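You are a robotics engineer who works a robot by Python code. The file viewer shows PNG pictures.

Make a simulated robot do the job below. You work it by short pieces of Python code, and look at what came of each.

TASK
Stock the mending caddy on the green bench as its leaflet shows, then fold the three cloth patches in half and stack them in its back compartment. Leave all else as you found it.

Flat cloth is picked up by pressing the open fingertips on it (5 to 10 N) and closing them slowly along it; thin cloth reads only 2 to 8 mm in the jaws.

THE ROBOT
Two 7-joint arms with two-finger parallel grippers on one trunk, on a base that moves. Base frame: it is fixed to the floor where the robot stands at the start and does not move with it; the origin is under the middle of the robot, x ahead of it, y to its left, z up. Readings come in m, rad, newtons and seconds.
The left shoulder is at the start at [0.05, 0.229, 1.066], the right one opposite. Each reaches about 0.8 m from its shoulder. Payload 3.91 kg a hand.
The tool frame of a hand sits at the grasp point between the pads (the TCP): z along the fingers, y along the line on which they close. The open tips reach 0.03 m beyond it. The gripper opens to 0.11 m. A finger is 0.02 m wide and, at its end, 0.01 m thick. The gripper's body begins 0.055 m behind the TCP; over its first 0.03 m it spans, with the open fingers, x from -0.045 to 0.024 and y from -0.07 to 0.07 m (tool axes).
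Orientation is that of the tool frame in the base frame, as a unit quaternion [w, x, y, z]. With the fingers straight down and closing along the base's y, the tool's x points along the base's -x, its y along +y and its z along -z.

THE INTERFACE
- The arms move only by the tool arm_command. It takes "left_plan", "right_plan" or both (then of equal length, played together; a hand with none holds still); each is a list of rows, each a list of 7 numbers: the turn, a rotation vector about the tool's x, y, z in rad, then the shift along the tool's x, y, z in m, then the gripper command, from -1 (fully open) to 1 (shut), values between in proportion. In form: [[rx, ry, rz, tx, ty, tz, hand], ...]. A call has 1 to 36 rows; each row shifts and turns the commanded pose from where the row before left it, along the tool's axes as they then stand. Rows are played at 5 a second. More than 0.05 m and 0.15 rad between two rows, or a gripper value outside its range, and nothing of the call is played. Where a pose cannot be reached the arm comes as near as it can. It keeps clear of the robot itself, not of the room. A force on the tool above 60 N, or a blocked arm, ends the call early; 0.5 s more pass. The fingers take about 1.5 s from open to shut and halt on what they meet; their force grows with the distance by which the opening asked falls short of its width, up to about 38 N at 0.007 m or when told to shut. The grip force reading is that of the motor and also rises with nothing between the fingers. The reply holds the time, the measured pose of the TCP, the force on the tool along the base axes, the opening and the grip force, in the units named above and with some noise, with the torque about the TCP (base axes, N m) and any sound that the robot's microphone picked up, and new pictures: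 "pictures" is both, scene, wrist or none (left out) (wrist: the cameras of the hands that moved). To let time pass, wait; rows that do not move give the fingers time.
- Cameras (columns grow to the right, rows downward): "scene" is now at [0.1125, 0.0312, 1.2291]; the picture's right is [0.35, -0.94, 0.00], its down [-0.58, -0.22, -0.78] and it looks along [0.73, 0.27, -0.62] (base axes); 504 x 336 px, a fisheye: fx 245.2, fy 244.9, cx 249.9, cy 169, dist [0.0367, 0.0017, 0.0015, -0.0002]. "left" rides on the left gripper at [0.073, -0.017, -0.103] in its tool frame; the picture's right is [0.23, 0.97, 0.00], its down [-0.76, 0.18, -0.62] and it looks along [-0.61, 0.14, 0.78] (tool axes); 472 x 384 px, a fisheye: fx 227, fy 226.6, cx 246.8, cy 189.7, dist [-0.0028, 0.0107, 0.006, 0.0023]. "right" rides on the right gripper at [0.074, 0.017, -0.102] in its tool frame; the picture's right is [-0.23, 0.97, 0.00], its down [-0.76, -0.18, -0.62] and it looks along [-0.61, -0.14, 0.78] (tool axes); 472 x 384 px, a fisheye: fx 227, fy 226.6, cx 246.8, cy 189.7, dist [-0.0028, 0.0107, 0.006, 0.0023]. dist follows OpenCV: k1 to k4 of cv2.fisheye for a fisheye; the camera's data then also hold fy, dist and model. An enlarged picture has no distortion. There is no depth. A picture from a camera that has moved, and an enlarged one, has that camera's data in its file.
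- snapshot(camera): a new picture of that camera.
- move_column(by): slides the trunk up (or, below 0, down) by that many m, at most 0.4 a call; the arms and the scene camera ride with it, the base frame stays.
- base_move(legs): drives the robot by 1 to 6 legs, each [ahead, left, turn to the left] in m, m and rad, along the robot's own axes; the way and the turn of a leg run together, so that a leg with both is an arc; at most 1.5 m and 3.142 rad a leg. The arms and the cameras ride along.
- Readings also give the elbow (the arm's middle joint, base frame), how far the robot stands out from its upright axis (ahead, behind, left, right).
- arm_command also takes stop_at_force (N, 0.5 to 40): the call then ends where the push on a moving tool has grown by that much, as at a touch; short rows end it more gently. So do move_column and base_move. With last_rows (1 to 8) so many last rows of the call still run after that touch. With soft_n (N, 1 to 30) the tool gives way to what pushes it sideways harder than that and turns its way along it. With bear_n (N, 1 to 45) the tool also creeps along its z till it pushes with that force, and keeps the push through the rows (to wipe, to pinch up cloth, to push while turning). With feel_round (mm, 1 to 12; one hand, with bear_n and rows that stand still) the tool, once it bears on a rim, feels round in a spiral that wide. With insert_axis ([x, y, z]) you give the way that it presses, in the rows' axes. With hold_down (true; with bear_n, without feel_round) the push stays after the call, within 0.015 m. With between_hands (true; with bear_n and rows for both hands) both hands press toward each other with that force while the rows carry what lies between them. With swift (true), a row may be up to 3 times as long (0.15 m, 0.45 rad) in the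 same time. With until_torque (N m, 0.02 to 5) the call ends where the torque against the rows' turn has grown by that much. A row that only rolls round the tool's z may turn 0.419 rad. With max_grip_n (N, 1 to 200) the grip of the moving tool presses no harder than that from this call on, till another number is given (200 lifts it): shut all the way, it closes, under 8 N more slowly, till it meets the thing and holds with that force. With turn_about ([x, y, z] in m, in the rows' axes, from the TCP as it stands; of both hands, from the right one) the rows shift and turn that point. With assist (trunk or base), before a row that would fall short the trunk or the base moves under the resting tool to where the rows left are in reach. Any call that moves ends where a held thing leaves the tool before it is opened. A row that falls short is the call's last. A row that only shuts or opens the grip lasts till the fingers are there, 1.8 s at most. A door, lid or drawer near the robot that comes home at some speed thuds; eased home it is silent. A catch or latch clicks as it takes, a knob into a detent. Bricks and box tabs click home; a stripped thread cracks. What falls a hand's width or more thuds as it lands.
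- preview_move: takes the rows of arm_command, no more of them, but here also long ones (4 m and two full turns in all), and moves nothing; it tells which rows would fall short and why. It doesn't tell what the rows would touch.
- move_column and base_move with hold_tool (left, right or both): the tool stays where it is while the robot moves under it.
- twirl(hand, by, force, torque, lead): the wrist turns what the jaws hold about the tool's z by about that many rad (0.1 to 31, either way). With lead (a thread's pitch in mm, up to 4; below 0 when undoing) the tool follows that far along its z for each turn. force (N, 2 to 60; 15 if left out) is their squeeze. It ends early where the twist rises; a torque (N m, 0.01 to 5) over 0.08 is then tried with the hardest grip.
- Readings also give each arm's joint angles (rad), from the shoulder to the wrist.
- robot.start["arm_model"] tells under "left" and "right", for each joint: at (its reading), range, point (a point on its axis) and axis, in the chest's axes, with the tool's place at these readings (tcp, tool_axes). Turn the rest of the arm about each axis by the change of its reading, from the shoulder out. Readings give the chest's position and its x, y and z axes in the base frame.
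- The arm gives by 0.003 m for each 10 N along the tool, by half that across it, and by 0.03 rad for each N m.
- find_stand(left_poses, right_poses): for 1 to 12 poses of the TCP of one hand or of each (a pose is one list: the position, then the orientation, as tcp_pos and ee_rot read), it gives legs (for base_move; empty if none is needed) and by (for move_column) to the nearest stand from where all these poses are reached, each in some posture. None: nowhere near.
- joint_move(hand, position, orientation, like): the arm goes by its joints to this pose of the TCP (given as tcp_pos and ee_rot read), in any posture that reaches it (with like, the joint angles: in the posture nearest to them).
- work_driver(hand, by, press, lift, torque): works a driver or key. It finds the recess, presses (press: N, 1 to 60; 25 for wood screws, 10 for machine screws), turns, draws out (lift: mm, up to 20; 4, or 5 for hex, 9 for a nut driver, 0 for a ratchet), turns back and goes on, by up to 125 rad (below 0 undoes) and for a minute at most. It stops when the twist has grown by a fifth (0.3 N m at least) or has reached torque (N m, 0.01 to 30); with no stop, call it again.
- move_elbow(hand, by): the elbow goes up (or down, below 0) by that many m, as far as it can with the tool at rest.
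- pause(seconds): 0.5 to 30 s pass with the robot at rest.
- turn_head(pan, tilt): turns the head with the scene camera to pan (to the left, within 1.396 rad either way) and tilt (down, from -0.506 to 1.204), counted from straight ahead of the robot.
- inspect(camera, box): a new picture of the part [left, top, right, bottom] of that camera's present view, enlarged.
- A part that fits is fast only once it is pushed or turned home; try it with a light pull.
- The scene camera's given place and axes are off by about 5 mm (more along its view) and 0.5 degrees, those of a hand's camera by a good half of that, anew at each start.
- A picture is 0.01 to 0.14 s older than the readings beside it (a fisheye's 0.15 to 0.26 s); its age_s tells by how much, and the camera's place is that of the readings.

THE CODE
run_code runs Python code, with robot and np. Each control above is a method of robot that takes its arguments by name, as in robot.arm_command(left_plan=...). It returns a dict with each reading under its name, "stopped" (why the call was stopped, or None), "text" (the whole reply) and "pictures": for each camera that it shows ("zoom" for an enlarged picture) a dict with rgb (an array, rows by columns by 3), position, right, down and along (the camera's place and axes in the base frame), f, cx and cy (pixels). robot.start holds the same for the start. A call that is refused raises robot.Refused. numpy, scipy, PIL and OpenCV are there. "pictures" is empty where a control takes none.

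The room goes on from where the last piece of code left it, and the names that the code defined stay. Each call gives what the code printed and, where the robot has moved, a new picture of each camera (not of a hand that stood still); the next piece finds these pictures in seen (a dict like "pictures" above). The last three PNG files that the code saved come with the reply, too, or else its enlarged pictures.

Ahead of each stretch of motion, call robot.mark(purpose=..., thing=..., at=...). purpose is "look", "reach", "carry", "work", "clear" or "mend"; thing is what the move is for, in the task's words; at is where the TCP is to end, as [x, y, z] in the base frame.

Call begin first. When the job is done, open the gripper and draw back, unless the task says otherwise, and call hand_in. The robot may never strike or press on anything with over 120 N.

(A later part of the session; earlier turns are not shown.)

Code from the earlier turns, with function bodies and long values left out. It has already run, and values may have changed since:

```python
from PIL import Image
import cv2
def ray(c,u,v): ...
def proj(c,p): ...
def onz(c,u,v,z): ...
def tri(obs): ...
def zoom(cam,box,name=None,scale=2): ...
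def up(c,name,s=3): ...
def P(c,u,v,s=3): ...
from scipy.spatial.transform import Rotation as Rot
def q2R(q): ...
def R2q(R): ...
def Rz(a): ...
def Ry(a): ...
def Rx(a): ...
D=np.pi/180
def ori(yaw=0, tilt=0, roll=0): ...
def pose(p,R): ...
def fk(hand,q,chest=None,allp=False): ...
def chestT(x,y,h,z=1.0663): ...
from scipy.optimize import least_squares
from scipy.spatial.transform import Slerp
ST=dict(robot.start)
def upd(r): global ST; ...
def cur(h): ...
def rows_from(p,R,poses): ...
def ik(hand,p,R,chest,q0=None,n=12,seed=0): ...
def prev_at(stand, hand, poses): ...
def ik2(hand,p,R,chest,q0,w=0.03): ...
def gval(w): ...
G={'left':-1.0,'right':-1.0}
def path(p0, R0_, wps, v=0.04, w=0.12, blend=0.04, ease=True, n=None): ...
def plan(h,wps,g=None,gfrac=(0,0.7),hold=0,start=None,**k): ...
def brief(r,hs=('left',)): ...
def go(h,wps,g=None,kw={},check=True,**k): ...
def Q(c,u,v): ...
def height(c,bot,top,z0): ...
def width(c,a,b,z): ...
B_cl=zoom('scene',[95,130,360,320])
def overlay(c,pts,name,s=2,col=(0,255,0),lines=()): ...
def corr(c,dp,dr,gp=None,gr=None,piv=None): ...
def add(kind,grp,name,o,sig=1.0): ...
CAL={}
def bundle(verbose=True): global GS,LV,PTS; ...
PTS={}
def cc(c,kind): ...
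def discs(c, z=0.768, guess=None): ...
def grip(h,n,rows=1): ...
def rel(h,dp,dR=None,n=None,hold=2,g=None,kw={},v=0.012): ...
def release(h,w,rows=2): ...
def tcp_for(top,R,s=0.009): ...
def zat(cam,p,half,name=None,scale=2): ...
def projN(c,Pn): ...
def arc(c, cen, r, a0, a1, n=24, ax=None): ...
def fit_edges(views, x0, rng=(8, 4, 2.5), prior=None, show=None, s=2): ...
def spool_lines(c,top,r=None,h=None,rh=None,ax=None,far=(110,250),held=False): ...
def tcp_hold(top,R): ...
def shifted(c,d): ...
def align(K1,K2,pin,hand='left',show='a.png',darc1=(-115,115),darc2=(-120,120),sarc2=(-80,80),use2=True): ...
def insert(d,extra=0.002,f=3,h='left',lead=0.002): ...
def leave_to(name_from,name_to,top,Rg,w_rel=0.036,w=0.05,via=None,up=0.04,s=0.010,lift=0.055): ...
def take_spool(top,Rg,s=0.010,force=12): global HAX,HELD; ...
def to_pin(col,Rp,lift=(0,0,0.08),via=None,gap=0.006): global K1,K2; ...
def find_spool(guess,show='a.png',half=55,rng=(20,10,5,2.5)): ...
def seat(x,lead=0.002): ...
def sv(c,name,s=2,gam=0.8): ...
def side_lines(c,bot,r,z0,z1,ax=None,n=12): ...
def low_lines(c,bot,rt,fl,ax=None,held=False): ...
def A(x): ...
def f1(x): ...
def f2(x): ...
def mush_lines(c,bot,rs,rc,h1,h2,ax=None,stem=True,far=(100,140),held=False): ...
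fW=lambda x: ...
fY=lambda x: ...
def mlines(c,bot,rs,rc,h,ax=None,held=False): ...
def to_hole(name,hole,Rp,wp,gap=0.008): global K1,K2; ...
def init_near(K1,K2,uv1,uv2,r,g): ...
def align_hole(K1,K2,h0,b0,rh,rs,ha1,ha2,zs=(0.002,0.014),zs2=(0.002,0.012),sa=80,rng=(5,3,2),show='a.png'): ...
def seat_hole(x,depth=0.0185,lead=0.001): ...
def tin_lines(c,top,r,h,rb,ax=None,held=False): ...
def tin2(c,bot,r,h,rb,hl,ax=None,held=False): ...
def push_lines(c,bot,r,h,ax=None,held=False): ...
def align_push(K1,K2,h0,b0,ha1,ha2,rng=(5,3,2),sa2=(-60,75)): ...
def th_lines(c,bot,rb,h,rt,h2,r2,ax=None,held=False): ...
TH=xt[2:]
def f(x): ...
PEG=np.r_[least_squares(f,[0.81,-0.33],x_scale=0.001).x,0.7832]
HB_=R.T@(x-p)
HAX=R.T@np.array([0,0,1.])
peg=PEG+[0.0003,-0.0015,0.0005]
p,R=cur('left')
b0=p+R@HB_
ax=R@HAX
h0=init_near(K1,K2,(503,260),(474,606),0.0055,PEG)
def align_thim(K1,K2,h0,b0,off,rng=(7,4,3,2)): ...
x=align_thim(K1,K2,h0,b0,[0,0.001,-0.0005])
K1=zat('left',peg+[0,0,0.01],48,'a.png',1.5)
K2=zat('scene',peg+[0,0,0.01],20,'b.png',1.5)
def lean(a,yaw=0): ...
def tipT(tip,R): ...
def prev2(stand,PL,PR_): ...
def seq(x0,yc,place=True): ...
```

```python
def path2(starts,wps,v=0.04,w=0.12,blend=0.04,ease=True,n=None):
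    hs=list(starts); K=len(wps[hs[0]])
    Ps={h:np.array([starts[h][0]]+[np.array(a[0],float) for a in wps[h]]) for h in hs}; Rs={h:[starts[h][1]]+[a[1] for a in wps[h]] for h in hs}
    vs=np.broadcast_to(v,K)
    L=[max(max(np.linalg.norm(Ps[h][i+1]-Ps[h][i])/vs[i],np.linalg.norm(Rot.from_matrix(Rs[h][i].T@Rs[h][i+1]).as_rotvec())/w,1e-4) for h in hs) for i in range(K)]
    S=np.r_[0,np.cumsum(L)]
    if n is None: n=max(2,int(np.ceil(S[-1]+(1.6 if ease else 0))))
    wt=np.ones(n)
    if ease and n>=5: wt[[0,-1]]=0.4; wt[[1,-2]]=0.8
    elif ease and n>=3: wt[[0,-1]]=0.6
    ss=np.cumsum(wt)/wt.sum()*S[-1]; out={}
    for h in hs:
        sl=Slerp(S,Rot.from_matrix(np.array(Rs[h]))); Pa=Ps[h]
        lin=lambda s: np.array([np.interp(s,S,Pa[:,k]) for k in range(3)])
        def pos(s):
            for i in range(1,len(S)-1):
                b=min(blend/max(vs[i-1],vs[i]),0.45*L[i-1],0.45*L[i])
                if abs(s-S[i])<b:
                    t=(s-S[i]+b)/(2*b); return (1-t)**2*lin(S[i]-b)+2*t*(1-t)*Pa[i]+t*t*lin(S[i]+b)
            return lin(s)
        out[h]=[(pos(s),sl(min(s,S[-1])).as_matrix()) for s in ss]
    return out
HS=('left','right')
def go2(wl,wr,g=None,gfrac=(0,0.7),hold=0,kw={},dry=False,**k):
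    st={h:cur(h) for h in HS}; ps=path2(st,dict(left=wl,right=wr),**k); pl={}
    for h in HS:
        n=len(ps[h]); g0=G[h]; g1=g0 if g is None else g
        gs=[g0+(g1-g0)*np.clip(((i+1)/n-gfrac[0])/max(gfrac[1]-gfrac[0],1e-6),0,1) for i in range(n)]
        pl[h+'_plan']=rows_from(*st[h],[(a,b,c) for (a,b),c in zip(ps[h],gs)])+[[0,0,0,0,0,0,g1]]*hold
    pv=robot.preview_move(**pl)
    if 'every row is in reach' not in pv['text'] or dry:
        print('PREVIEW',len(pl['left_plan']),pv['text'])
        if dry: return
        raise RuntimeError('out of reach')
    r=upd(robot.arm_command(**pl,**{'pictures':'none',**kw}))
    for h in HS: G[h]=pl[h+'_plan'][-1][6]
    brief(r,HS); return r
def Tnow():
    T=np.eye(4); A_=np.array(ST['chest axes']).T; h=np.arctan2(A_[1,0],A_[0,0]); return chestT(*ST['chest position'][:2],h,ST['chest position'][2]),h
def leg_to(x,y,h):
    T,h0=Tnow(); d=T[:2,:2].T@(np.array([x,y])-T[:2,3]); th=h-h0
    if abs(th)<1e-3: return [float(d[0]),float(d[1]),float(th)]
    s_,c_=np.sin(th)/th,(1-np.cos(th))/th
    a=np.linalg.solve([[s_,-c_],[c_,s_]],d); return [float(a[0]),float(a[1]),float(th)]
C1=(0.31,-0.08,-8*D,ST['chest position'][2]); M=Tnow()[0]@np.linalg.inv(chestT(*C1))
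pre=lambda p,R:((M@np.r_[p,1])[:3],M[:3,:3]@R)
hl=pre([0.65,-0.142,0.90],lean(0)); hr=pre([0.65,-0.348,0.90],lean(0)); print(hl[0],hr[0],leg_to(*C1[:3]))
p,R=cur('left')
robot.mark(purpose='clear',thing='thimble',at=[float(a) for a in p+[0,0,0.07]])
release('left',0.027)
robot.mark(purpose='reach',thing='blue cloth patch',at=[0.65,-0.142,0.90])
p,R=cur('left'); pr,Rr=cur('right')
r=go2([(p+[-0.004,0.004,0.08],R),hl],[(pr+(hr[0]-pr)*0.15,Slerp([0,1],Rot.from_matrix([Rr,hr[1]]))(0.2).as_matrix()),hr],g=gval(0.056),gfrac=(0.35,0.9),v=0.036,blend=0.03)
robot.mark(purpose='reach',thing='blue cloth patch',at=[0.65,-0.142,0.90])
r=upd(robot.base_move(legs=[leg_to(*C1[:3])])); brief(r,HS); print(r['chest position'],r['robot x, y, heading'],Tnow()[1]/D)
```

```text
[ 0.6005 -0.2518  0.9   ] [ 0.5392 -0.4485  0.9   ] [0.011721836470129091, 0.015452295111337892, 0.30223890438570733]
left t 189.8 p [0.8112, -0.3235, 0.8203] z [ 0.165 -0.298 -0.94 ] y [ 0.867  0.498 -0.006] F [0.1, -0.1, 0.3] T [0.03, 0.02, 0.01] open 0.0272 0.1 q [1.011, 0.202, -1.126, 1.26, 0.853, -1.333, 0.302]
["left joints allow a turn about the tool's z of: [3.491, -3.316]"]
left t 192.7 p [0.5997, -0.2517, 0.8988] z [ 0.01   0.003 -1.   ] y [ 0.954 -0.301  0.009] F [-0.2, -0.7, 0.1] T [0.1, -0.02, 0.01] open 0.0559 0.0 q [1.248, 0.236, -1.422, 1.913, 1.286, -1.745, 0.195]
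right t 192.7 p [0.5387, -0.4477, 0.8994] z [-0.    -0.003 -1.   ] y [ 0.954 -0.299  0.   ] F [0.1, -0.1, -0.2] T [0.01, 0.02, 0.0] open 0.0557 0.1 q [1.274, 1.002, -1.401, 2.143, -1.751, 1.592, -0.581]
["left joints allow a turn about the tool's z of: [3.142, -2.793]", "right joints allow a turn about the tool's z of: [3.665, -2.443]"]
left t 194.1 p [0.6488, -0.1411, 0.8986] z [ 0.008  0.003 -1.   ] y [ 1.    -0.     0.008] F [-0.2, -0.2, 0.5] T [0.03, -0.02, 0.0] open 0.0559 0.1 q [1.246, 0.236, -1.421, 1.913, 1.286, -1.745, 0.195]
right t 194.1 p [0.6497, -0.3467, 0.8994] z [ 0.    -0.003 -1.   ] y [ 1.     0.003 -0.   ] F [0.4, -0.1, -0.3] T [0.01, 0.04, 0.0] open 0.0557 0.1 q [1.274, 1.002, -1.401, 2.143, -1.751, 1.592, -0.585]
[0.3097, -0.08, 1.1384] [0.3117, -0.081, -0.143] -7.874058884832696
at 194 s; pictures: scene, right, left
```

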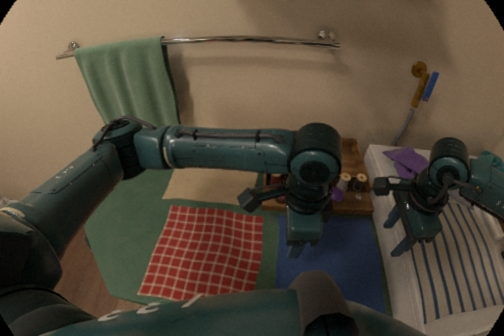

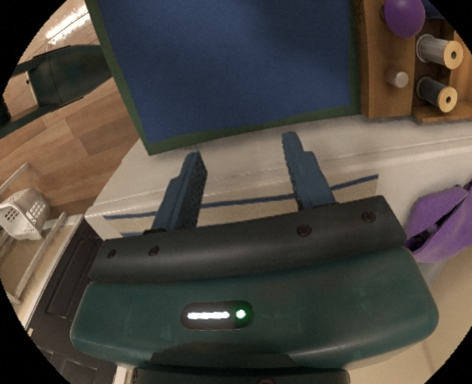

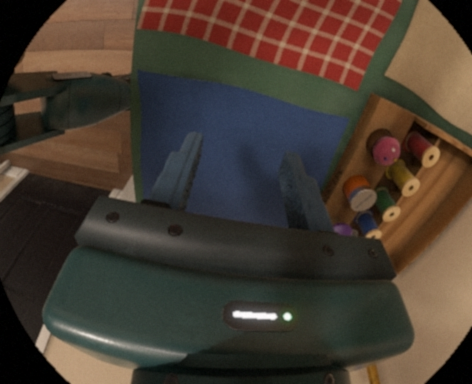

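```python
def projG(c,Pn):
    d=np.asarray(Pn,float)-c['position']; x,y,z=d@c['right'],d@c['down'],d@c['along']
    if c.get('model')=='fisheye':
        rr=np.hypot(x,y)+1e-12; t=np.arctan2(rr,z); k=c['dist']; t2=t*t; td=t*(1+k[0]*t2+k[1]*t2**2+k[2]*t2**3+k[3]*t2**4)
        return c['cx']+c['f']*td*x/rr,c['cy']+c['fy']*td*y/rr
    z=np.where(z>1e-3,z,1e-3); return c['cx']+c['f']*x/z,c['cy']+c['f']*y/z
def topdown(c,x0,x1,y0,y1,z=0.7578,res=0.0005,grid=0.05,gam=0.75):
    xs=np.arange(x1,x0,-res); ys=np.arange(y1,y0,-res); X,Y=np.meshgrid(xs,ys,indexing='ij')
    u,v=projG(c,np.stack([X,Y,np.full_like(X,z)],-1)); im=cv2.remap(c['rgb'],u.astype('f'),v.astype('f'),cv2.INTER_CUBIC)
    raw=im.copy(); im=(255*(im/255.)**gam).astype('uint8')
    if grid:
        for gx in np.arange(np.ceil(x0/grid)*grid,x1,grid):
            i=int(round((x1-gx)/res)); im[i:i+1,::4]=(255,255,0); cv2.putText(im,'%.2f'%gx,(2,i-2),0,0.4,(255,255,255),1)
        for gy in np.arange(np.ceil(y0/grid)*grid,y1,grid):
            j=int(round((y1-gy)/res)); im[::4,j:j+1]=(255,255,0); cv2.putText(im,'%.2f'%gy,(j+2,12),0,0.4,(255,255,255),1)
    return im,raw,xs,ys
zr1=zoom('right',[165,135,235,205]); zr2=zoom('right',[260,115,330,185])
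p,R=cur('right'); w=ST['right_opening']/2
tips=[p+R@np.array([x,y,0.03]) for x in (-0.0094,0.0094) for y in (-w,w)]
overlay(cc(zr1,'right'),tips,'b.png',1.5); overlay(cc(zr2,'right'),tips,'c.png',1.5)
a=np.array(Image.open('b.png')); b=np.array(Image.open('c.png')); Image.fromarray(np.hstack([a,b])).save('b.png')
SL=cc(seen['left'],'left'); SR=cc(seen['right'],'right')
Image.fromarray(np.hstack([topdown(SL,0.49,0.83,-0.25,-0.03)[0],topdown(SR,0.49,0.83,-0.42,-0.22)[0],topdown(cc(B_cl,'scene'),0.49,0.83,-0.42,-0.09)[0]])).save('a.png')
```

```text
at 194 s; pictures: c.png, b.png, a.png
```

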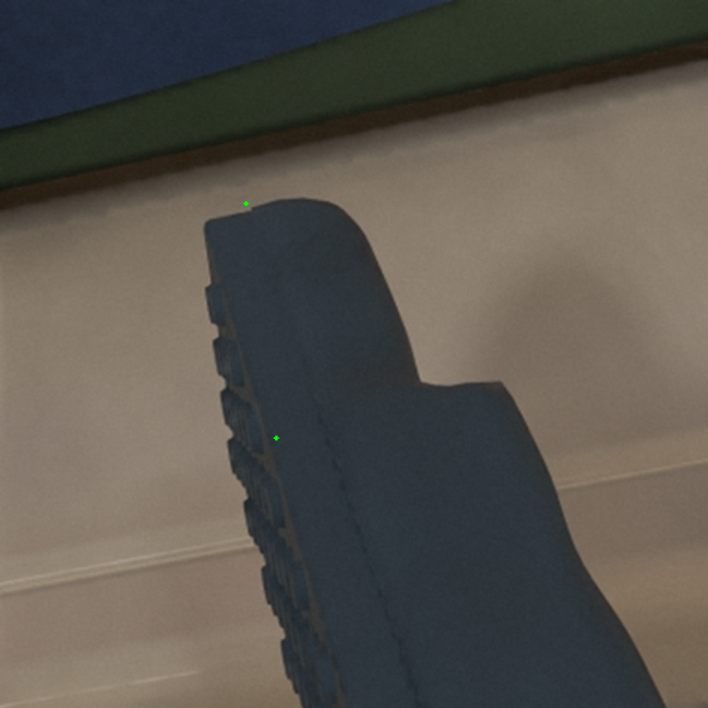

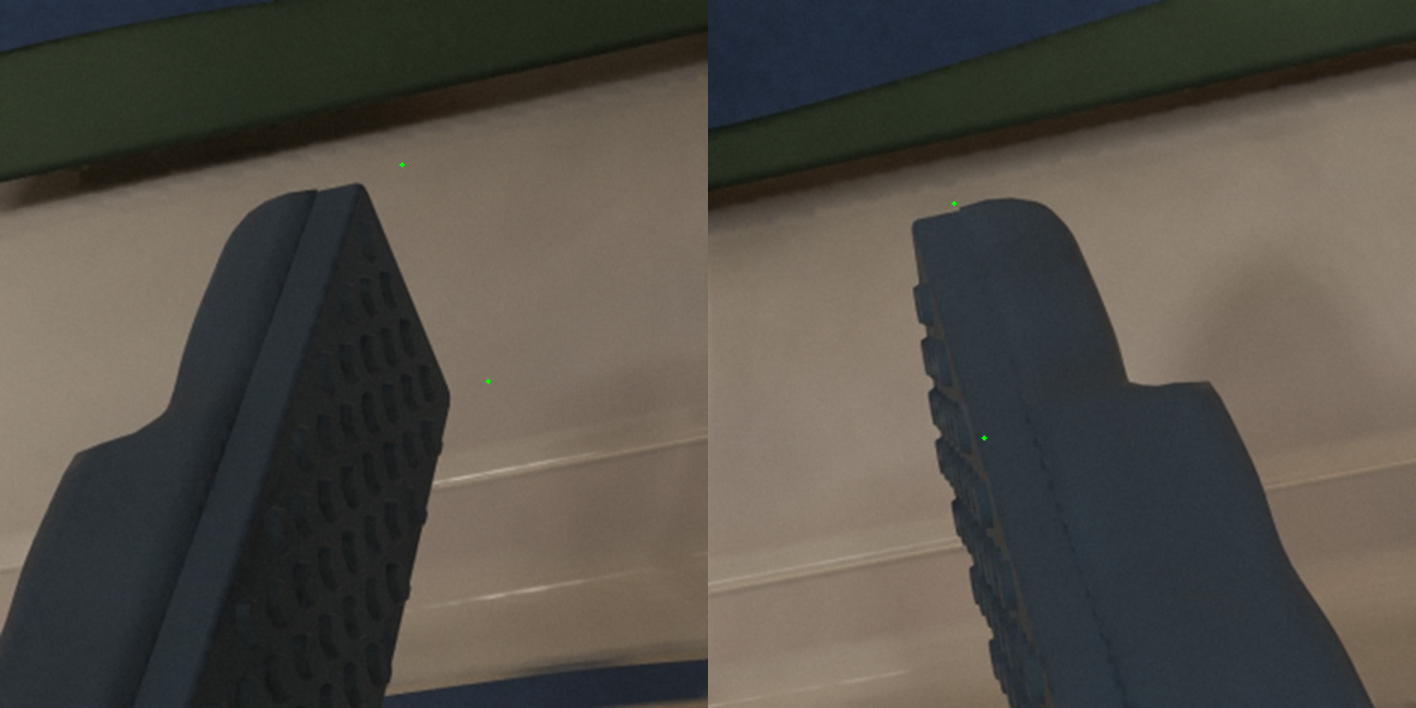

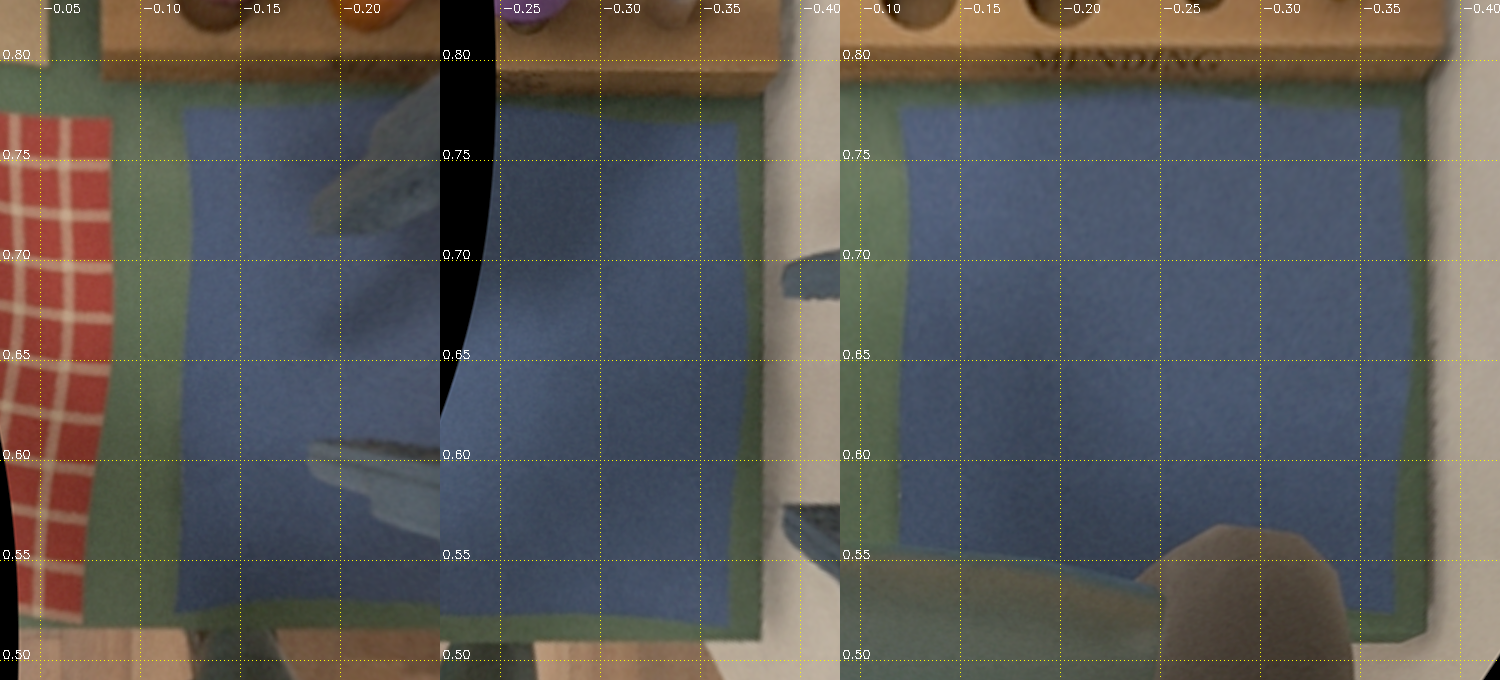

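```python
p,R=cur('right'); w=ST['right_opening']/2
ob=[(zr1,(0.0094,-w,0.03),(362,182)),(zr1,(-0.0094,-w,0.03),(451,398)),(zr2,(0.0094,w,0.03),(203,221))]
# fingertips fix the camera near the tool; far points only say what is rotation and what is shift
far=[(seen['right'],PTS['uBR'],tuple(np.array(projG(SR,np.array([0.7685,-0.3685,0.7578]))))),(seen['right'],np.array([0.5235,-0.3665,0.7578]),tuple(np.array(projG(SR,np.array([0.5165,-0.3635,0.7578])))))]
def f(x):
    out=[(proj(corr(c,x[:3],x[3:6]),p+R@np.array(loc))-P(c,*uv,1.5)[1:])/2 for c,loc,uv in ob]
    out+=[(proj(corr(c,x[:3],x[3:6],x[6:9],x[9:12],p),q)-np.array(uv))/0.7 for c,q,uv in far]
    return np.r_[np.concatenate(out),x[:3]/0.0025,x[3:6]/0.005,x[6:9]/0.003,x[9:12]/0.006]
s=least_squares(f,np.zeros(12),x_scale=0.002); print(s.x,np.round(s.fun[:10],1))
CAL['right']=(s.x[:3],s.x[3:6])
def cloth_mask(raw,kind):
    f=raw.astype(float)+1; r_,g_,b_=f[...,0],f[...,1],f[...,2]
    if kind=='blue': return (b_/g_>1.02)
    if kind=='red': return (r_/g_>1.12)
    return (r_/g_>1.05)
def edges_x(c,y,xr,kind,z=0.7578):
    _,raw,xs,ys=topdown(c,xr[0],xr[1],y-0.008,y+0.008,z,grid=0); m=cloth_mask(cv2.GaussianBlur(raw,(0,0),1),kind).mean(1)>0.5
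    return xs,m
def span(c,y,xf,xb,kind):
    out=[]
    for x0,sg in ((xf,1),(xb,-1)):
        xs,m=edges_x(c,y,(x0-0.012,x0+0.012),kind)
        if sg>0: xs,m=xs[::-1],m[::-1]
        m=m[::-1]; xs=xs[::-1]   # from inside to outside
        i=np.argmax(~m) if (~m).any() else -1; out.append(xs[i]+sg*0.00025)
    return np.array(out)
SL=cc(robot.snapshot(camera='left')['pictures']['left'],'left'); SR=cc(robot.snapshot(camera='right')['pictures']['right'],'right')
for c,ys in ((SL,(-0.13,-0.145,-0.16,-0.19)),(SR,(-0.28,-0.32,-0.34,-0.355))):
    for y in ys:
        e=span(c,y,0.524,0.776,'blue'); print(y,e,e.mean(),e[1]-e[0])
Image.fromarray(np.hstack([topdown(SL,0.49,0.83,-0.25,-0.03)[0],topdown(SR,0.49,0.83,-0.42,-0.22)[0]])).save('a.png')
print(cur('left')[0],cur('right')[0])
```

```text
[ 0.0026  0.0001 -0.0002 -0.0002  0.003   0.0012  0.0032 -0.0025  0.0008 -0.0015 -0.0016  0.003 ] [ 0.  -0.  -0.2 -0.3  0.2  0.2  0.2 -0.1  0.3  0.3]
-0.13 [0.5253 0.7763] 0.6507500000000013 0.2510000000000001
-0.145 [0.5283 0.7768] 0.6525000000000011 0.2485000000000004
-0.16 [0.5303 0.7768] 0.653500000000001 0.2465000000000006
-0.19 [0.5313 0.7783] 0.6547500000000008 0.24700000000000055
-0.28 [0.5273 0.7783] 0.652750000000001 0.2510000000000001
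-0.32 [0.5253 0.7723] 0.6487500000000015 0.24700000000000055
-0.34 [0.5233 0.7718] 0.6475000000000016 0.2485000000000004
-0.355 [0.5213 0.7718] 0.6465000000000017 0.25050000000000017
[ 0.6488 -0.1411  0.8986] [ 0.6497 -0.3467  0.8994]
at 194 s; pictures: a.png
```

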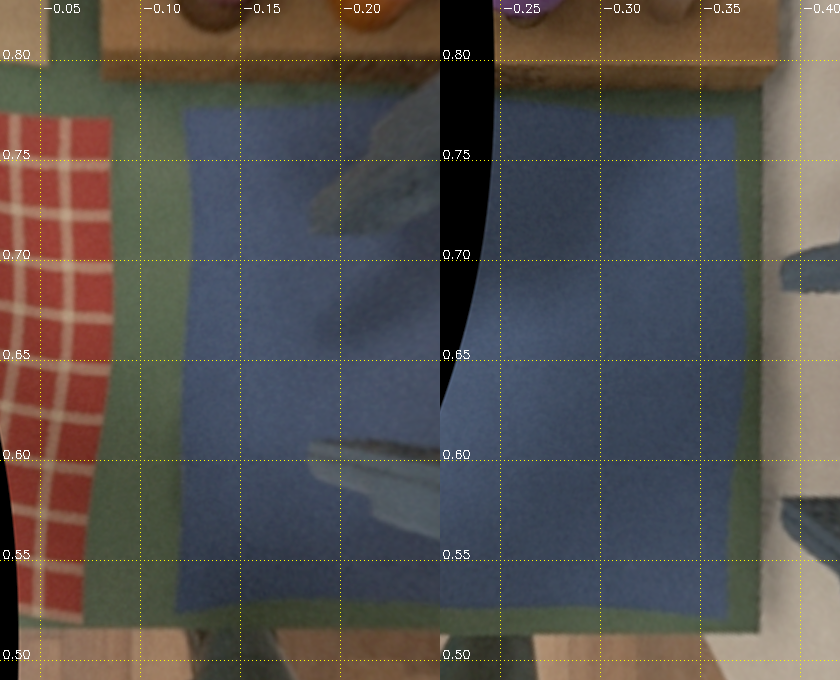

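```python
robot.mark(purpose='reach',thing='blue cloth patch',at=[0.652,-0.145,0.788])
Rc=lean(0,-0.8)
r=go2([([0.652,-0.145,0.7935],Rc)],[([0.647,-0.3485,0.7935],Rc)],g=gval(0.05),v=0.026,hold=1,kw=dict(max_grip_n=200))
def press(n=5,f=7):
    r=upd(robot.arm_command(left_plan=[[0,0,0,0,0,0,G['left']]]*n,right_plan=[[0,0,0,0,0,0,G['right']]]*n,bear_n=f,pictures='none')); brief(r,HS); return r
HLz=zat('left',np.array([0.652,-0.145,0.76]),70,'a.png',1.5); HRz=zat('right',np.array([0.647,-0.3485,0.76]),70,'b.png',1.5)
```

```text
left t 195.8 p [0.6518, -0.1445, 0.7938] z [-0.001 -0.001 -1.   ] y [ 1.    -0.011 -0.001] F [0.1, -0.5, 0.7] T [0.08, 0.02, 0.0] open 0.0498 0.0 q [1.087, 0.237, -1.566, 1.775, 1.089, -1.559, 0.096]
right t 195.8 p [0.6471, -0.3486, 0.7939] z [-0.001 -0.004 -1.   ] y [ 1.    -0.014 -0.001] F [0.1, -0.3, -0.3] T [0.02, 0.01, 0.01] open 0.049 0.1 q [1.072, 0.963, -1.511, 2.028, -1.984, 1.389, -0.597]
["left joints allow a turn about the tool's z of: [3.142, -3.316]", "right joints allow a turn about the tool's z of: [3.665, -2.443]"]
at 196 s; pictures: scene, right, left, a.png, b.png
```

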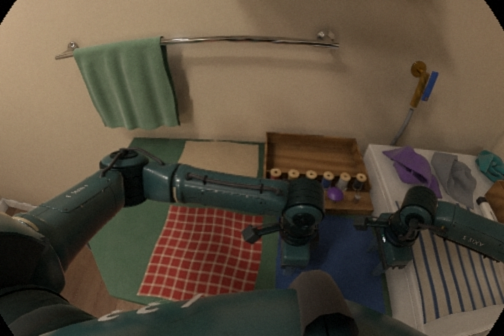

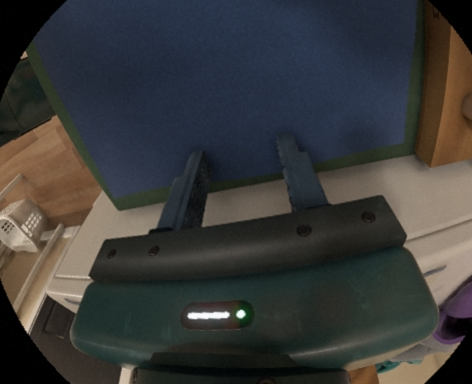

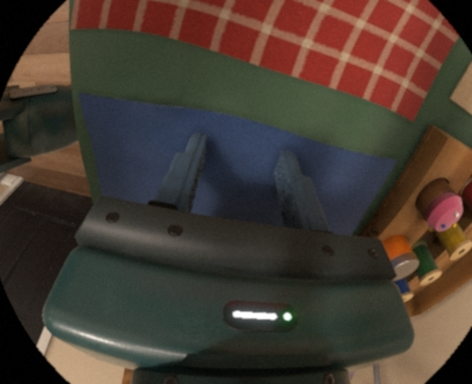

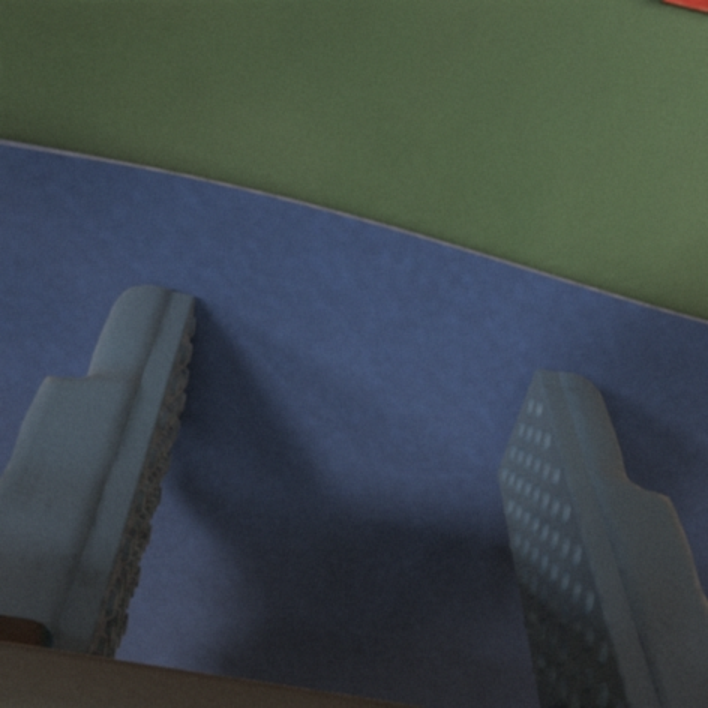

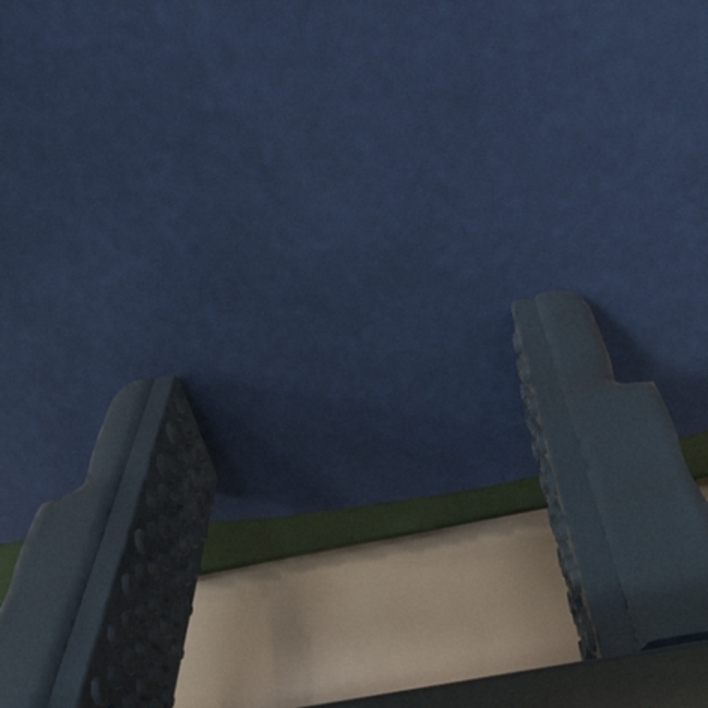

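```python
robot.mark(purpose='work',thing='blue cloth patch',at=[0.652,-0.145,0.788])
r=press(6,7)
```

```text
left t 197.2 p [0.6522, -0.1444, 0.7924] z [ 0.003 -0.    -1.   ] y [ 1.    -0.008  0.003] F [-0.9, 0.3, 7.2] T [0.19, -0.15, 0.03] open 0.0498 0.0 q [1.084, 0.236, -1.569, 1.772, 1.082, -1.557, 0.096]
right t 197.2 p [0.6467, -0.3483, 0.7931] z [ 0.001 -0.004 -1.   ] y [ 1.    -0.014  0.001] F [-1.0, -1.2, 7.0] T [-0.03, 0.01, 0.01] open 0.0492 0.0 q [1.07, 0.962, -1.511, 2.026, -1.99, 1.386, -0.597]
["left joints allow a turn about the tool's z of: [3.142, -3.316]", "right joints allow a turn about the tool's z of: [4.014, -2.443]"]
at 197 s; pictures: scene
```

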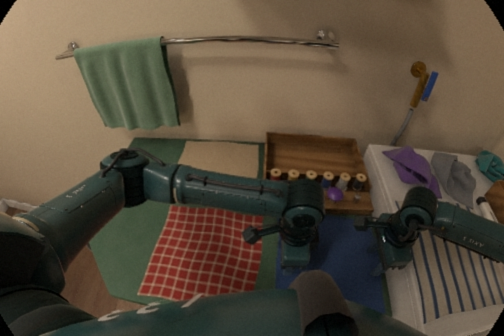

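```python
def pinch(rot={},f=7,w0=0.05,nstep=12,pre=2):
    pl={}
    for h in HS:
        p,R=cur(h); rv=R.T@np.array(rot.get(h,[0,0,0.]))
        rows=[[*[float(a) for a in rv],0,0,0,G[h]]]+[[0,0,0,0,0,0,G[h]]]*(pre-1)
        rows+=[[0,0,0,0,0,0,gval(w)] for w in np.linspace(w0,0,nstep+1)[1:]]+[[0,0,0,0,0,0,1.0]]*2
        pl[h+'_plan']=rows
    r=upd(robot.arm_command(**pl,bear_n=f,pictures='none'))
    for h in HS: G[h]=1.0
    brief(r,HS); return r
r=pinch(dict(left=[0.003,-0.006,0]))
HLz=zoom('left',[120,50,380,250],'a.png',1.8); HRz=zoom('right',[110,50,370,250],'b.png',1.8)
```

```text
left t 207.6 p [0.6526, -0.145, 0.792] z [ 0.007  0.001 -1.   ] y [ 1.    -0.008  0.007] F [0.4, 0.3, 6.9] T [0.15, -0.03, 0.01] open 0.0025 37.7 q [1.084, 0.23, -1.569, 1.768, 1.08, -1.56, 0.098]
right t 207.6 p [0.6472, -0.348, 0.7931] z [ 0.001  0.001 -1.   ] y [ 1.    -0.017  0.001] F [-0.7, -0.6, 6.9] T [-0.05, 0.06, 0.02] open 0.0025 37.7 q [1.066, 0.962, -1.508, 2.025, -1.986, 1.384, -0.599]
["left joints allow a turn about the tool's z of: [3.142, -3.316]", "right joints allow a turn about the tool's z of: [4.014, -2.443]"]
at 208 s; pictures: scene, right, left, a.png, b.png
```

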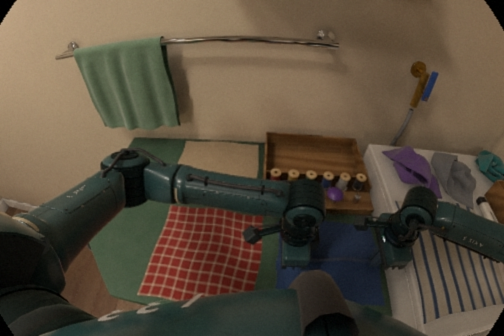

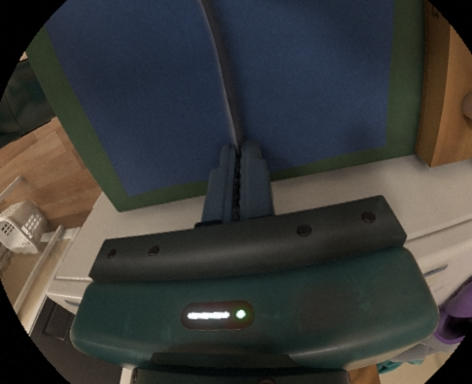

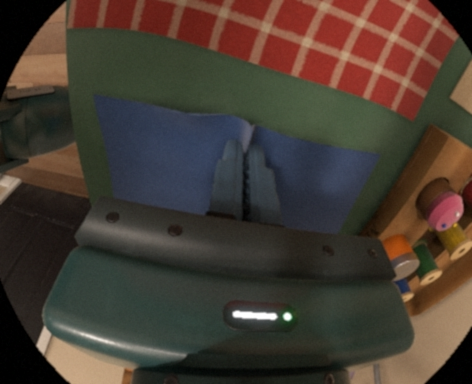

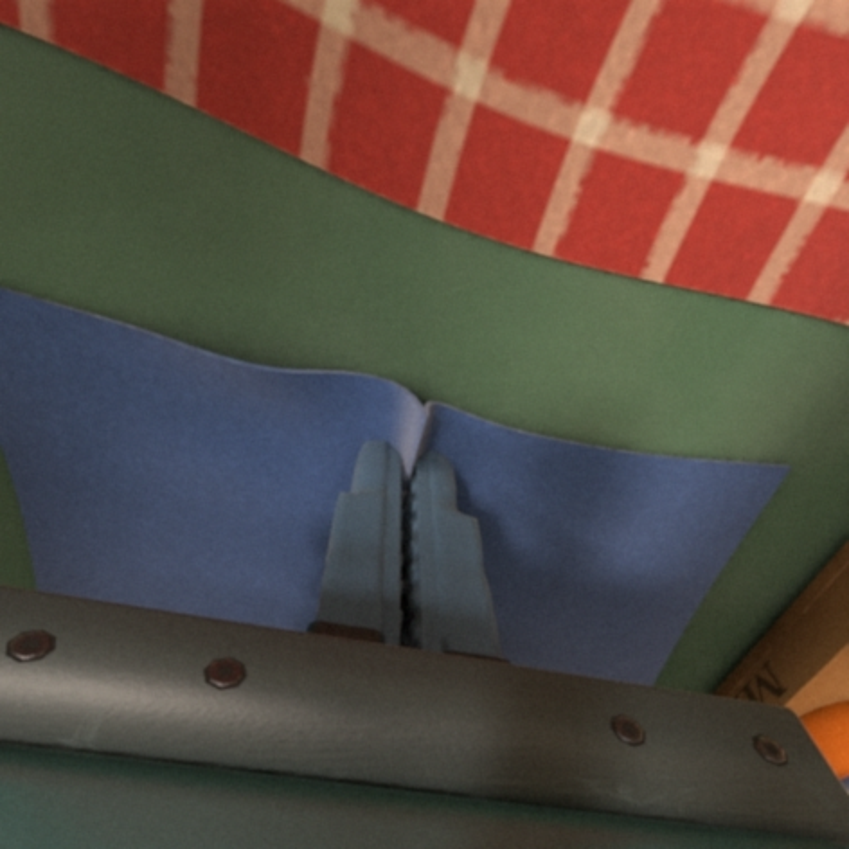

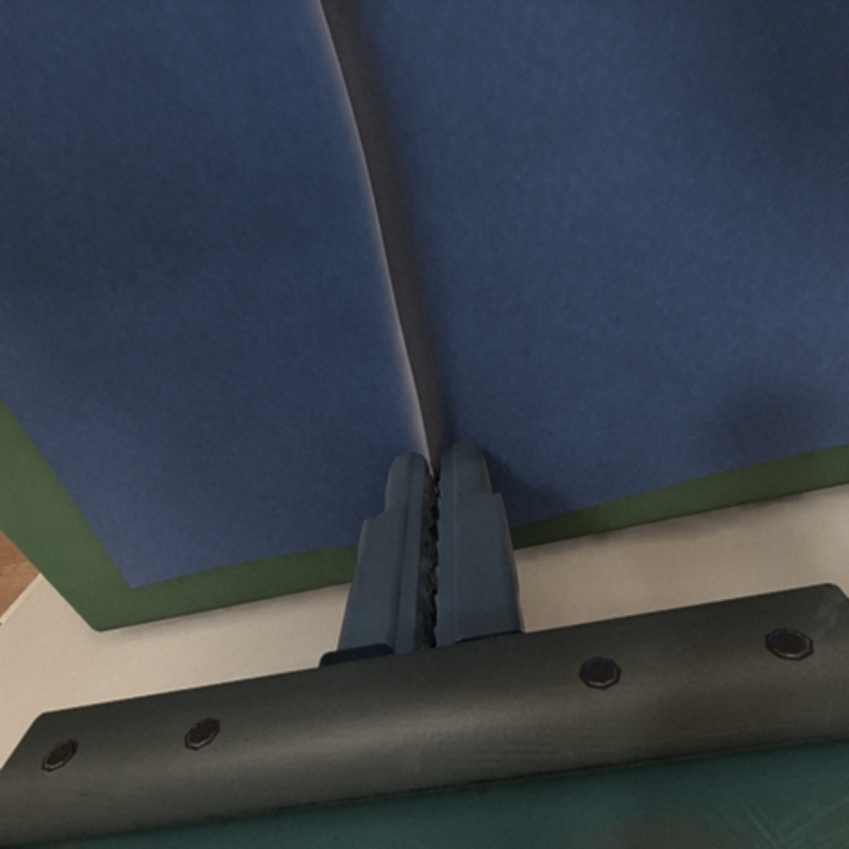

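```python
SL=cc(seen['left'],'left'); SR=cc(seen['right'],'right')
for c,ys,h in ((SL,(-0.135,-0.15),'left'),(SR,(-0.32,-0.35),'right')):
    for y in ys:
        e=span(c,y,0.54,0.76,'blue') ; print(y,e,e.mean()-cur(h)[0][0],e[1]-e[0])
Image.fromarray(np.hstack([topdown(SL,0.49,0.83,-0.25,-0.03,z=0.759)[0],topdown(SR,0.49,0.83,-0.42,-0.22,z=0.759)[0]])).save('a.png')
```

```text
-0.135 [0.5428 0.7578] -0.002349999999998631 0.21500000000000052
-0.15 [0.5453 0.7583] -0.0008499999999987962 0.21300000000000074
-0.32 [0.5433 0.7558] 0.002300000000001412 0.2125000000000008
-0.35 [0.5403 0.7553] 0.0005500000000016048 0.21500000000000052
at 208 s; pictures: a.png
```

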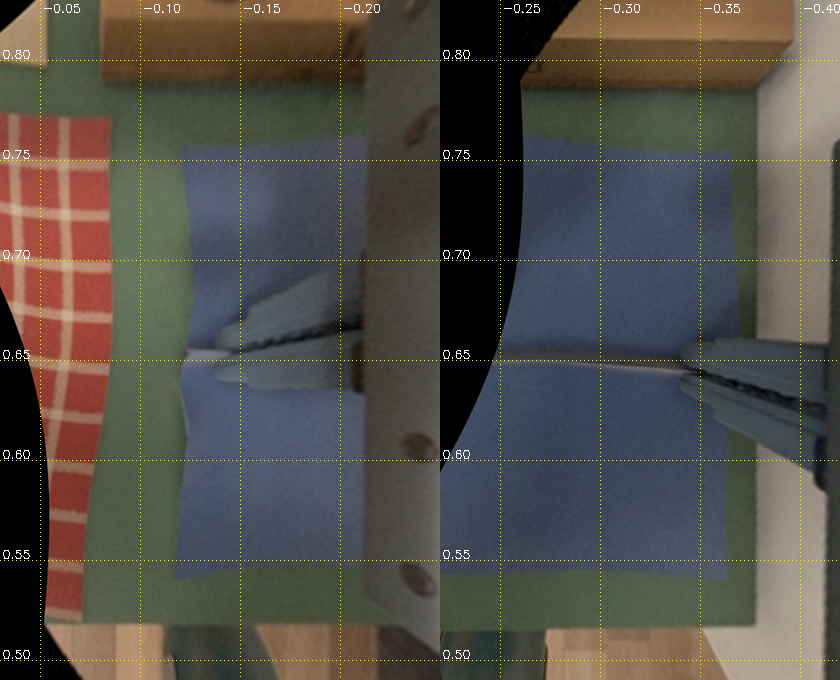

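```python
robot.mark(purpose='work',thing='blue cloth patch',at=[0.68,-0.14,0.975])
(pl,Rl),(pr,Rr)=cur('left'),cur('right'); SEP=np.linalg.norm((pl-pr)[:2]); print(SEP)
def both(tx,tz,a,yc,yaw=0,sep=None,dz=(0,0)):
    R=lean(a,yaw); s=(sep or SEP)/2; e=Rz(yaw*D)@np.array([0,1,0.]); c=np.array([tx,yc,tz])
    return (tipT(c+e*s+[0,0,dz[0]],R),R),(tipT(c-e*s+[0,0,dz[1]],R),R)
def run2(wps,**k): return go2([w[0] for w in wps],[w[1] for w in wps],**k)
r=run2([((pl+[0,0,0.11],Rl),(pr+[0,0,0.11],Rr)),both(0.675,0.945,8,-0.243,-0.6)],v=0.018,blend=0.02,hold=2)
HLz=zoom('left',[100,0,400,250],'a.png',1.8); HRz=zoom('right',[90,0,390,250],'b.png',1.8); zz=zoom('scene',[220,130,460,330],'c.png')
```

```text
0.20307180995894036
left t 210.7 p [0.6713, -0.1414, 0.9709] z [ 0.135 -0.004 -0.991] y [ 0.991 -0.015  0.135] F [0.0, -0.3, 0.1] T [0.0, 0.04, -0.01] open 0.0025 37.8 q [1.485, 0.237, -1.424, 1.932, 1.401, -1.747, 0.215]
right t 210.7 p [0.6697, -0.3449, 0.9716] z [ 0.14  -0.005 -0.99 ] y [ 0.99 -0.01  0.14] F [-0.2, 0.2, -0.5] T [0.0, 0.01, 0.01] open 0.0025 37.9 q [1.374, 1.0, -1.269, 2.182, -1.703, 1.672, -0.552]
["left joints allow a turn about the tool's z of: [3.142, -2.793]", "right joints allow a turn about the tool's z of: [3.491, -2.443]"]
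at 211 s; pictures: scene, right, left, a.png, b.png, c.png
```

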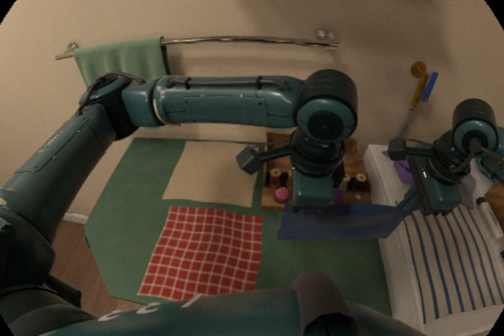

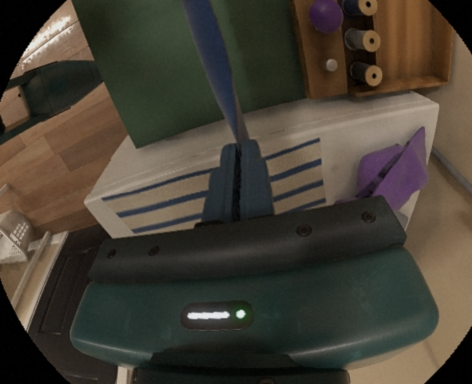

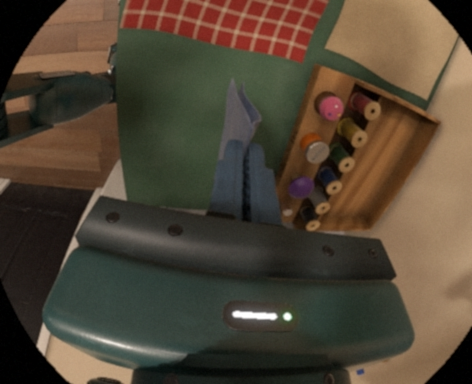

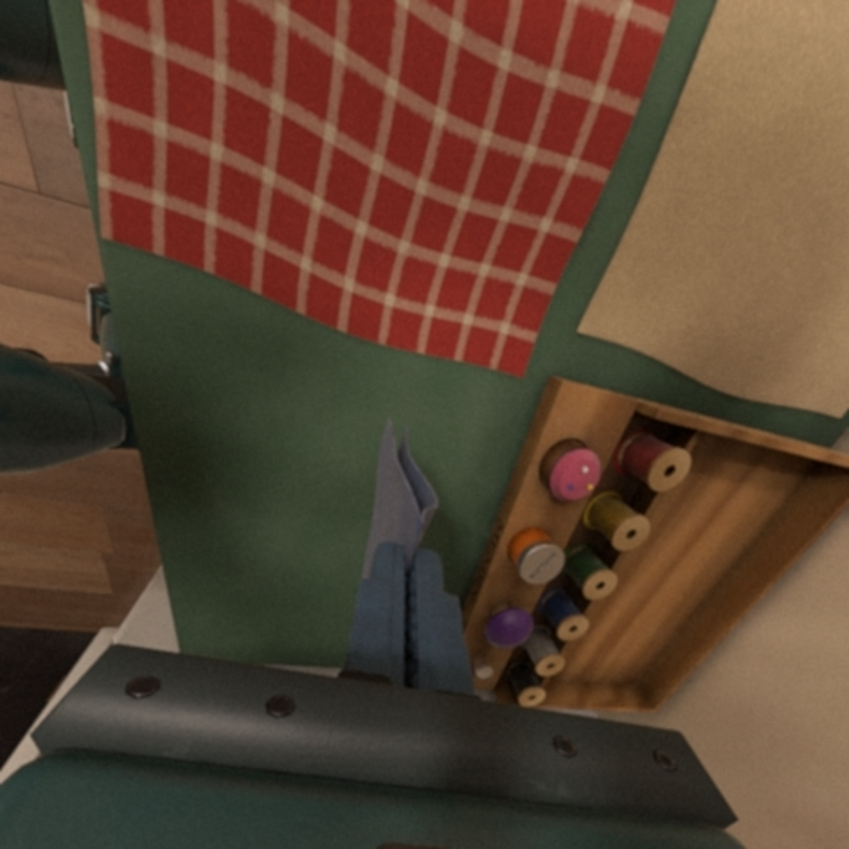

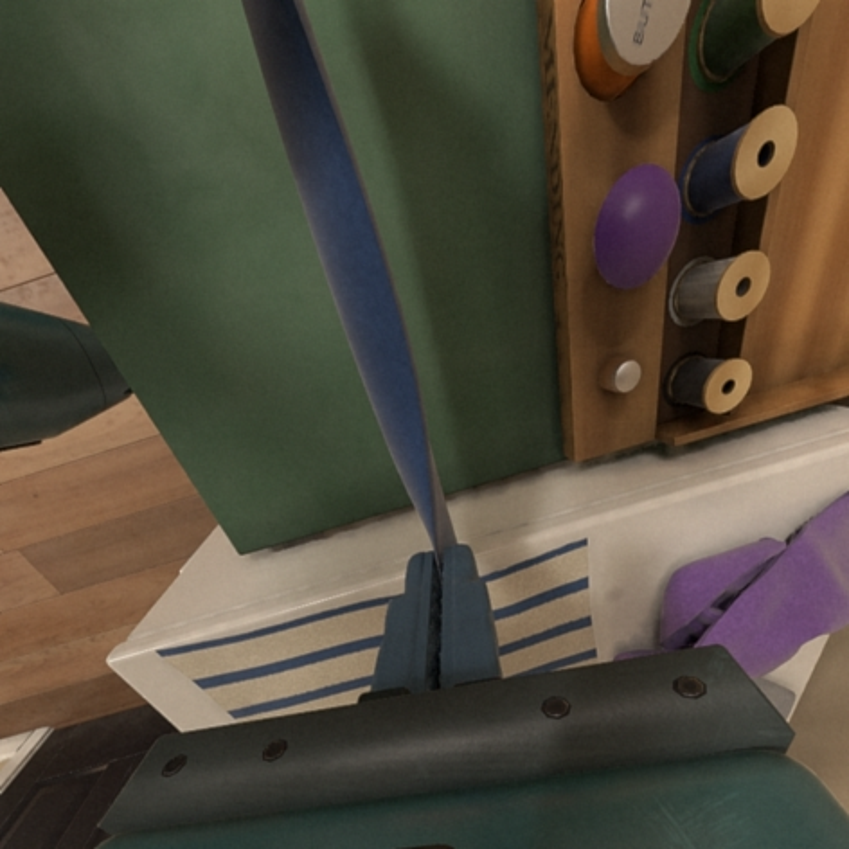

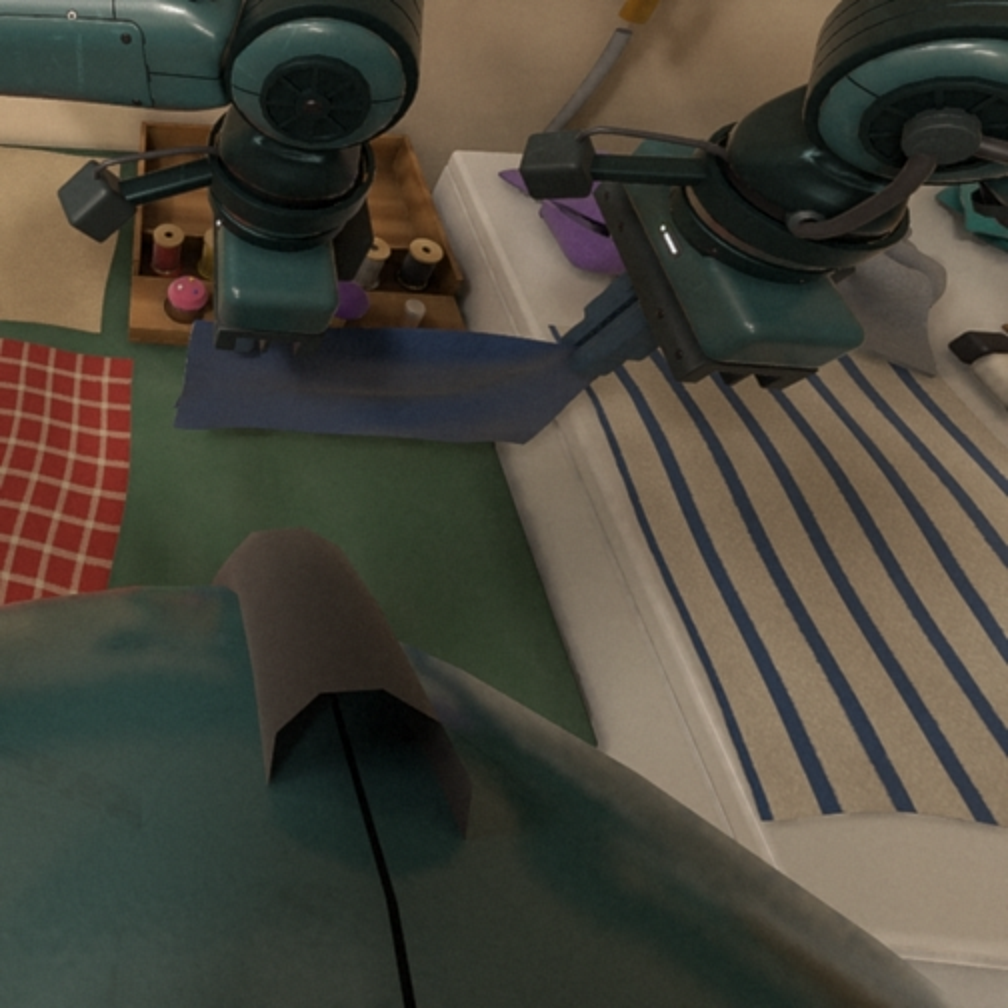

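```python
robot.mark(purpose='carry',thing='blue cloth patch',at=[0.93,-0.13,0.81])
YC=-0.2315
r=run2([both(0.78,0.958,20,YC-0.005,-0.3),both(0.94,0.958,40,YC),both(1.02,0.93,47,YC),both(1.025,0.888,47,YC)],v=[0.028,0.028,0.022,0.016],w=0.08,blend=0.03,hold=2)
HLz=zoom('left',[100,0,400,250],'a.png',1.8); HRz=zoom('right',[90,0,390,250],'b.png',1.8); zz=zoom('scene',[240,80,420,230],'c.png')
```

```text
left t 215.4 p [1.0037, -0.1297, 0.9096] z [ 0.735  0.005 -0.678] y [ 0.678 -0.002  0.735] F [0.3, -0.6, 0.2] T [0.03, 0.08, 0.04] open 0.0023 38.3 q [1.424, 0.113, -1.663, 1.002, 0.696, -1.072, -0.25]
right t 215.4 p [1.0032, -0.3316, 0.907] z [ 0.731  0.002 -0.683] y [0.683 0.001 0.731] F [-0.3, 1.2, -3.1] T [-0.11, -0.28, -0.09] open 0.0025 37.4 q [1.272, 0.412, -1.347, 1.065, -2.34, 0.829, -0.88]
["left joints allow a turn about the tool's z of: [2.967, -4.014]", "right joints allow a turn about the tool's z of: [4.363, -2.443]"]
at 216 s; pictures: scene, right, left, a.png, b.png, c.png
```

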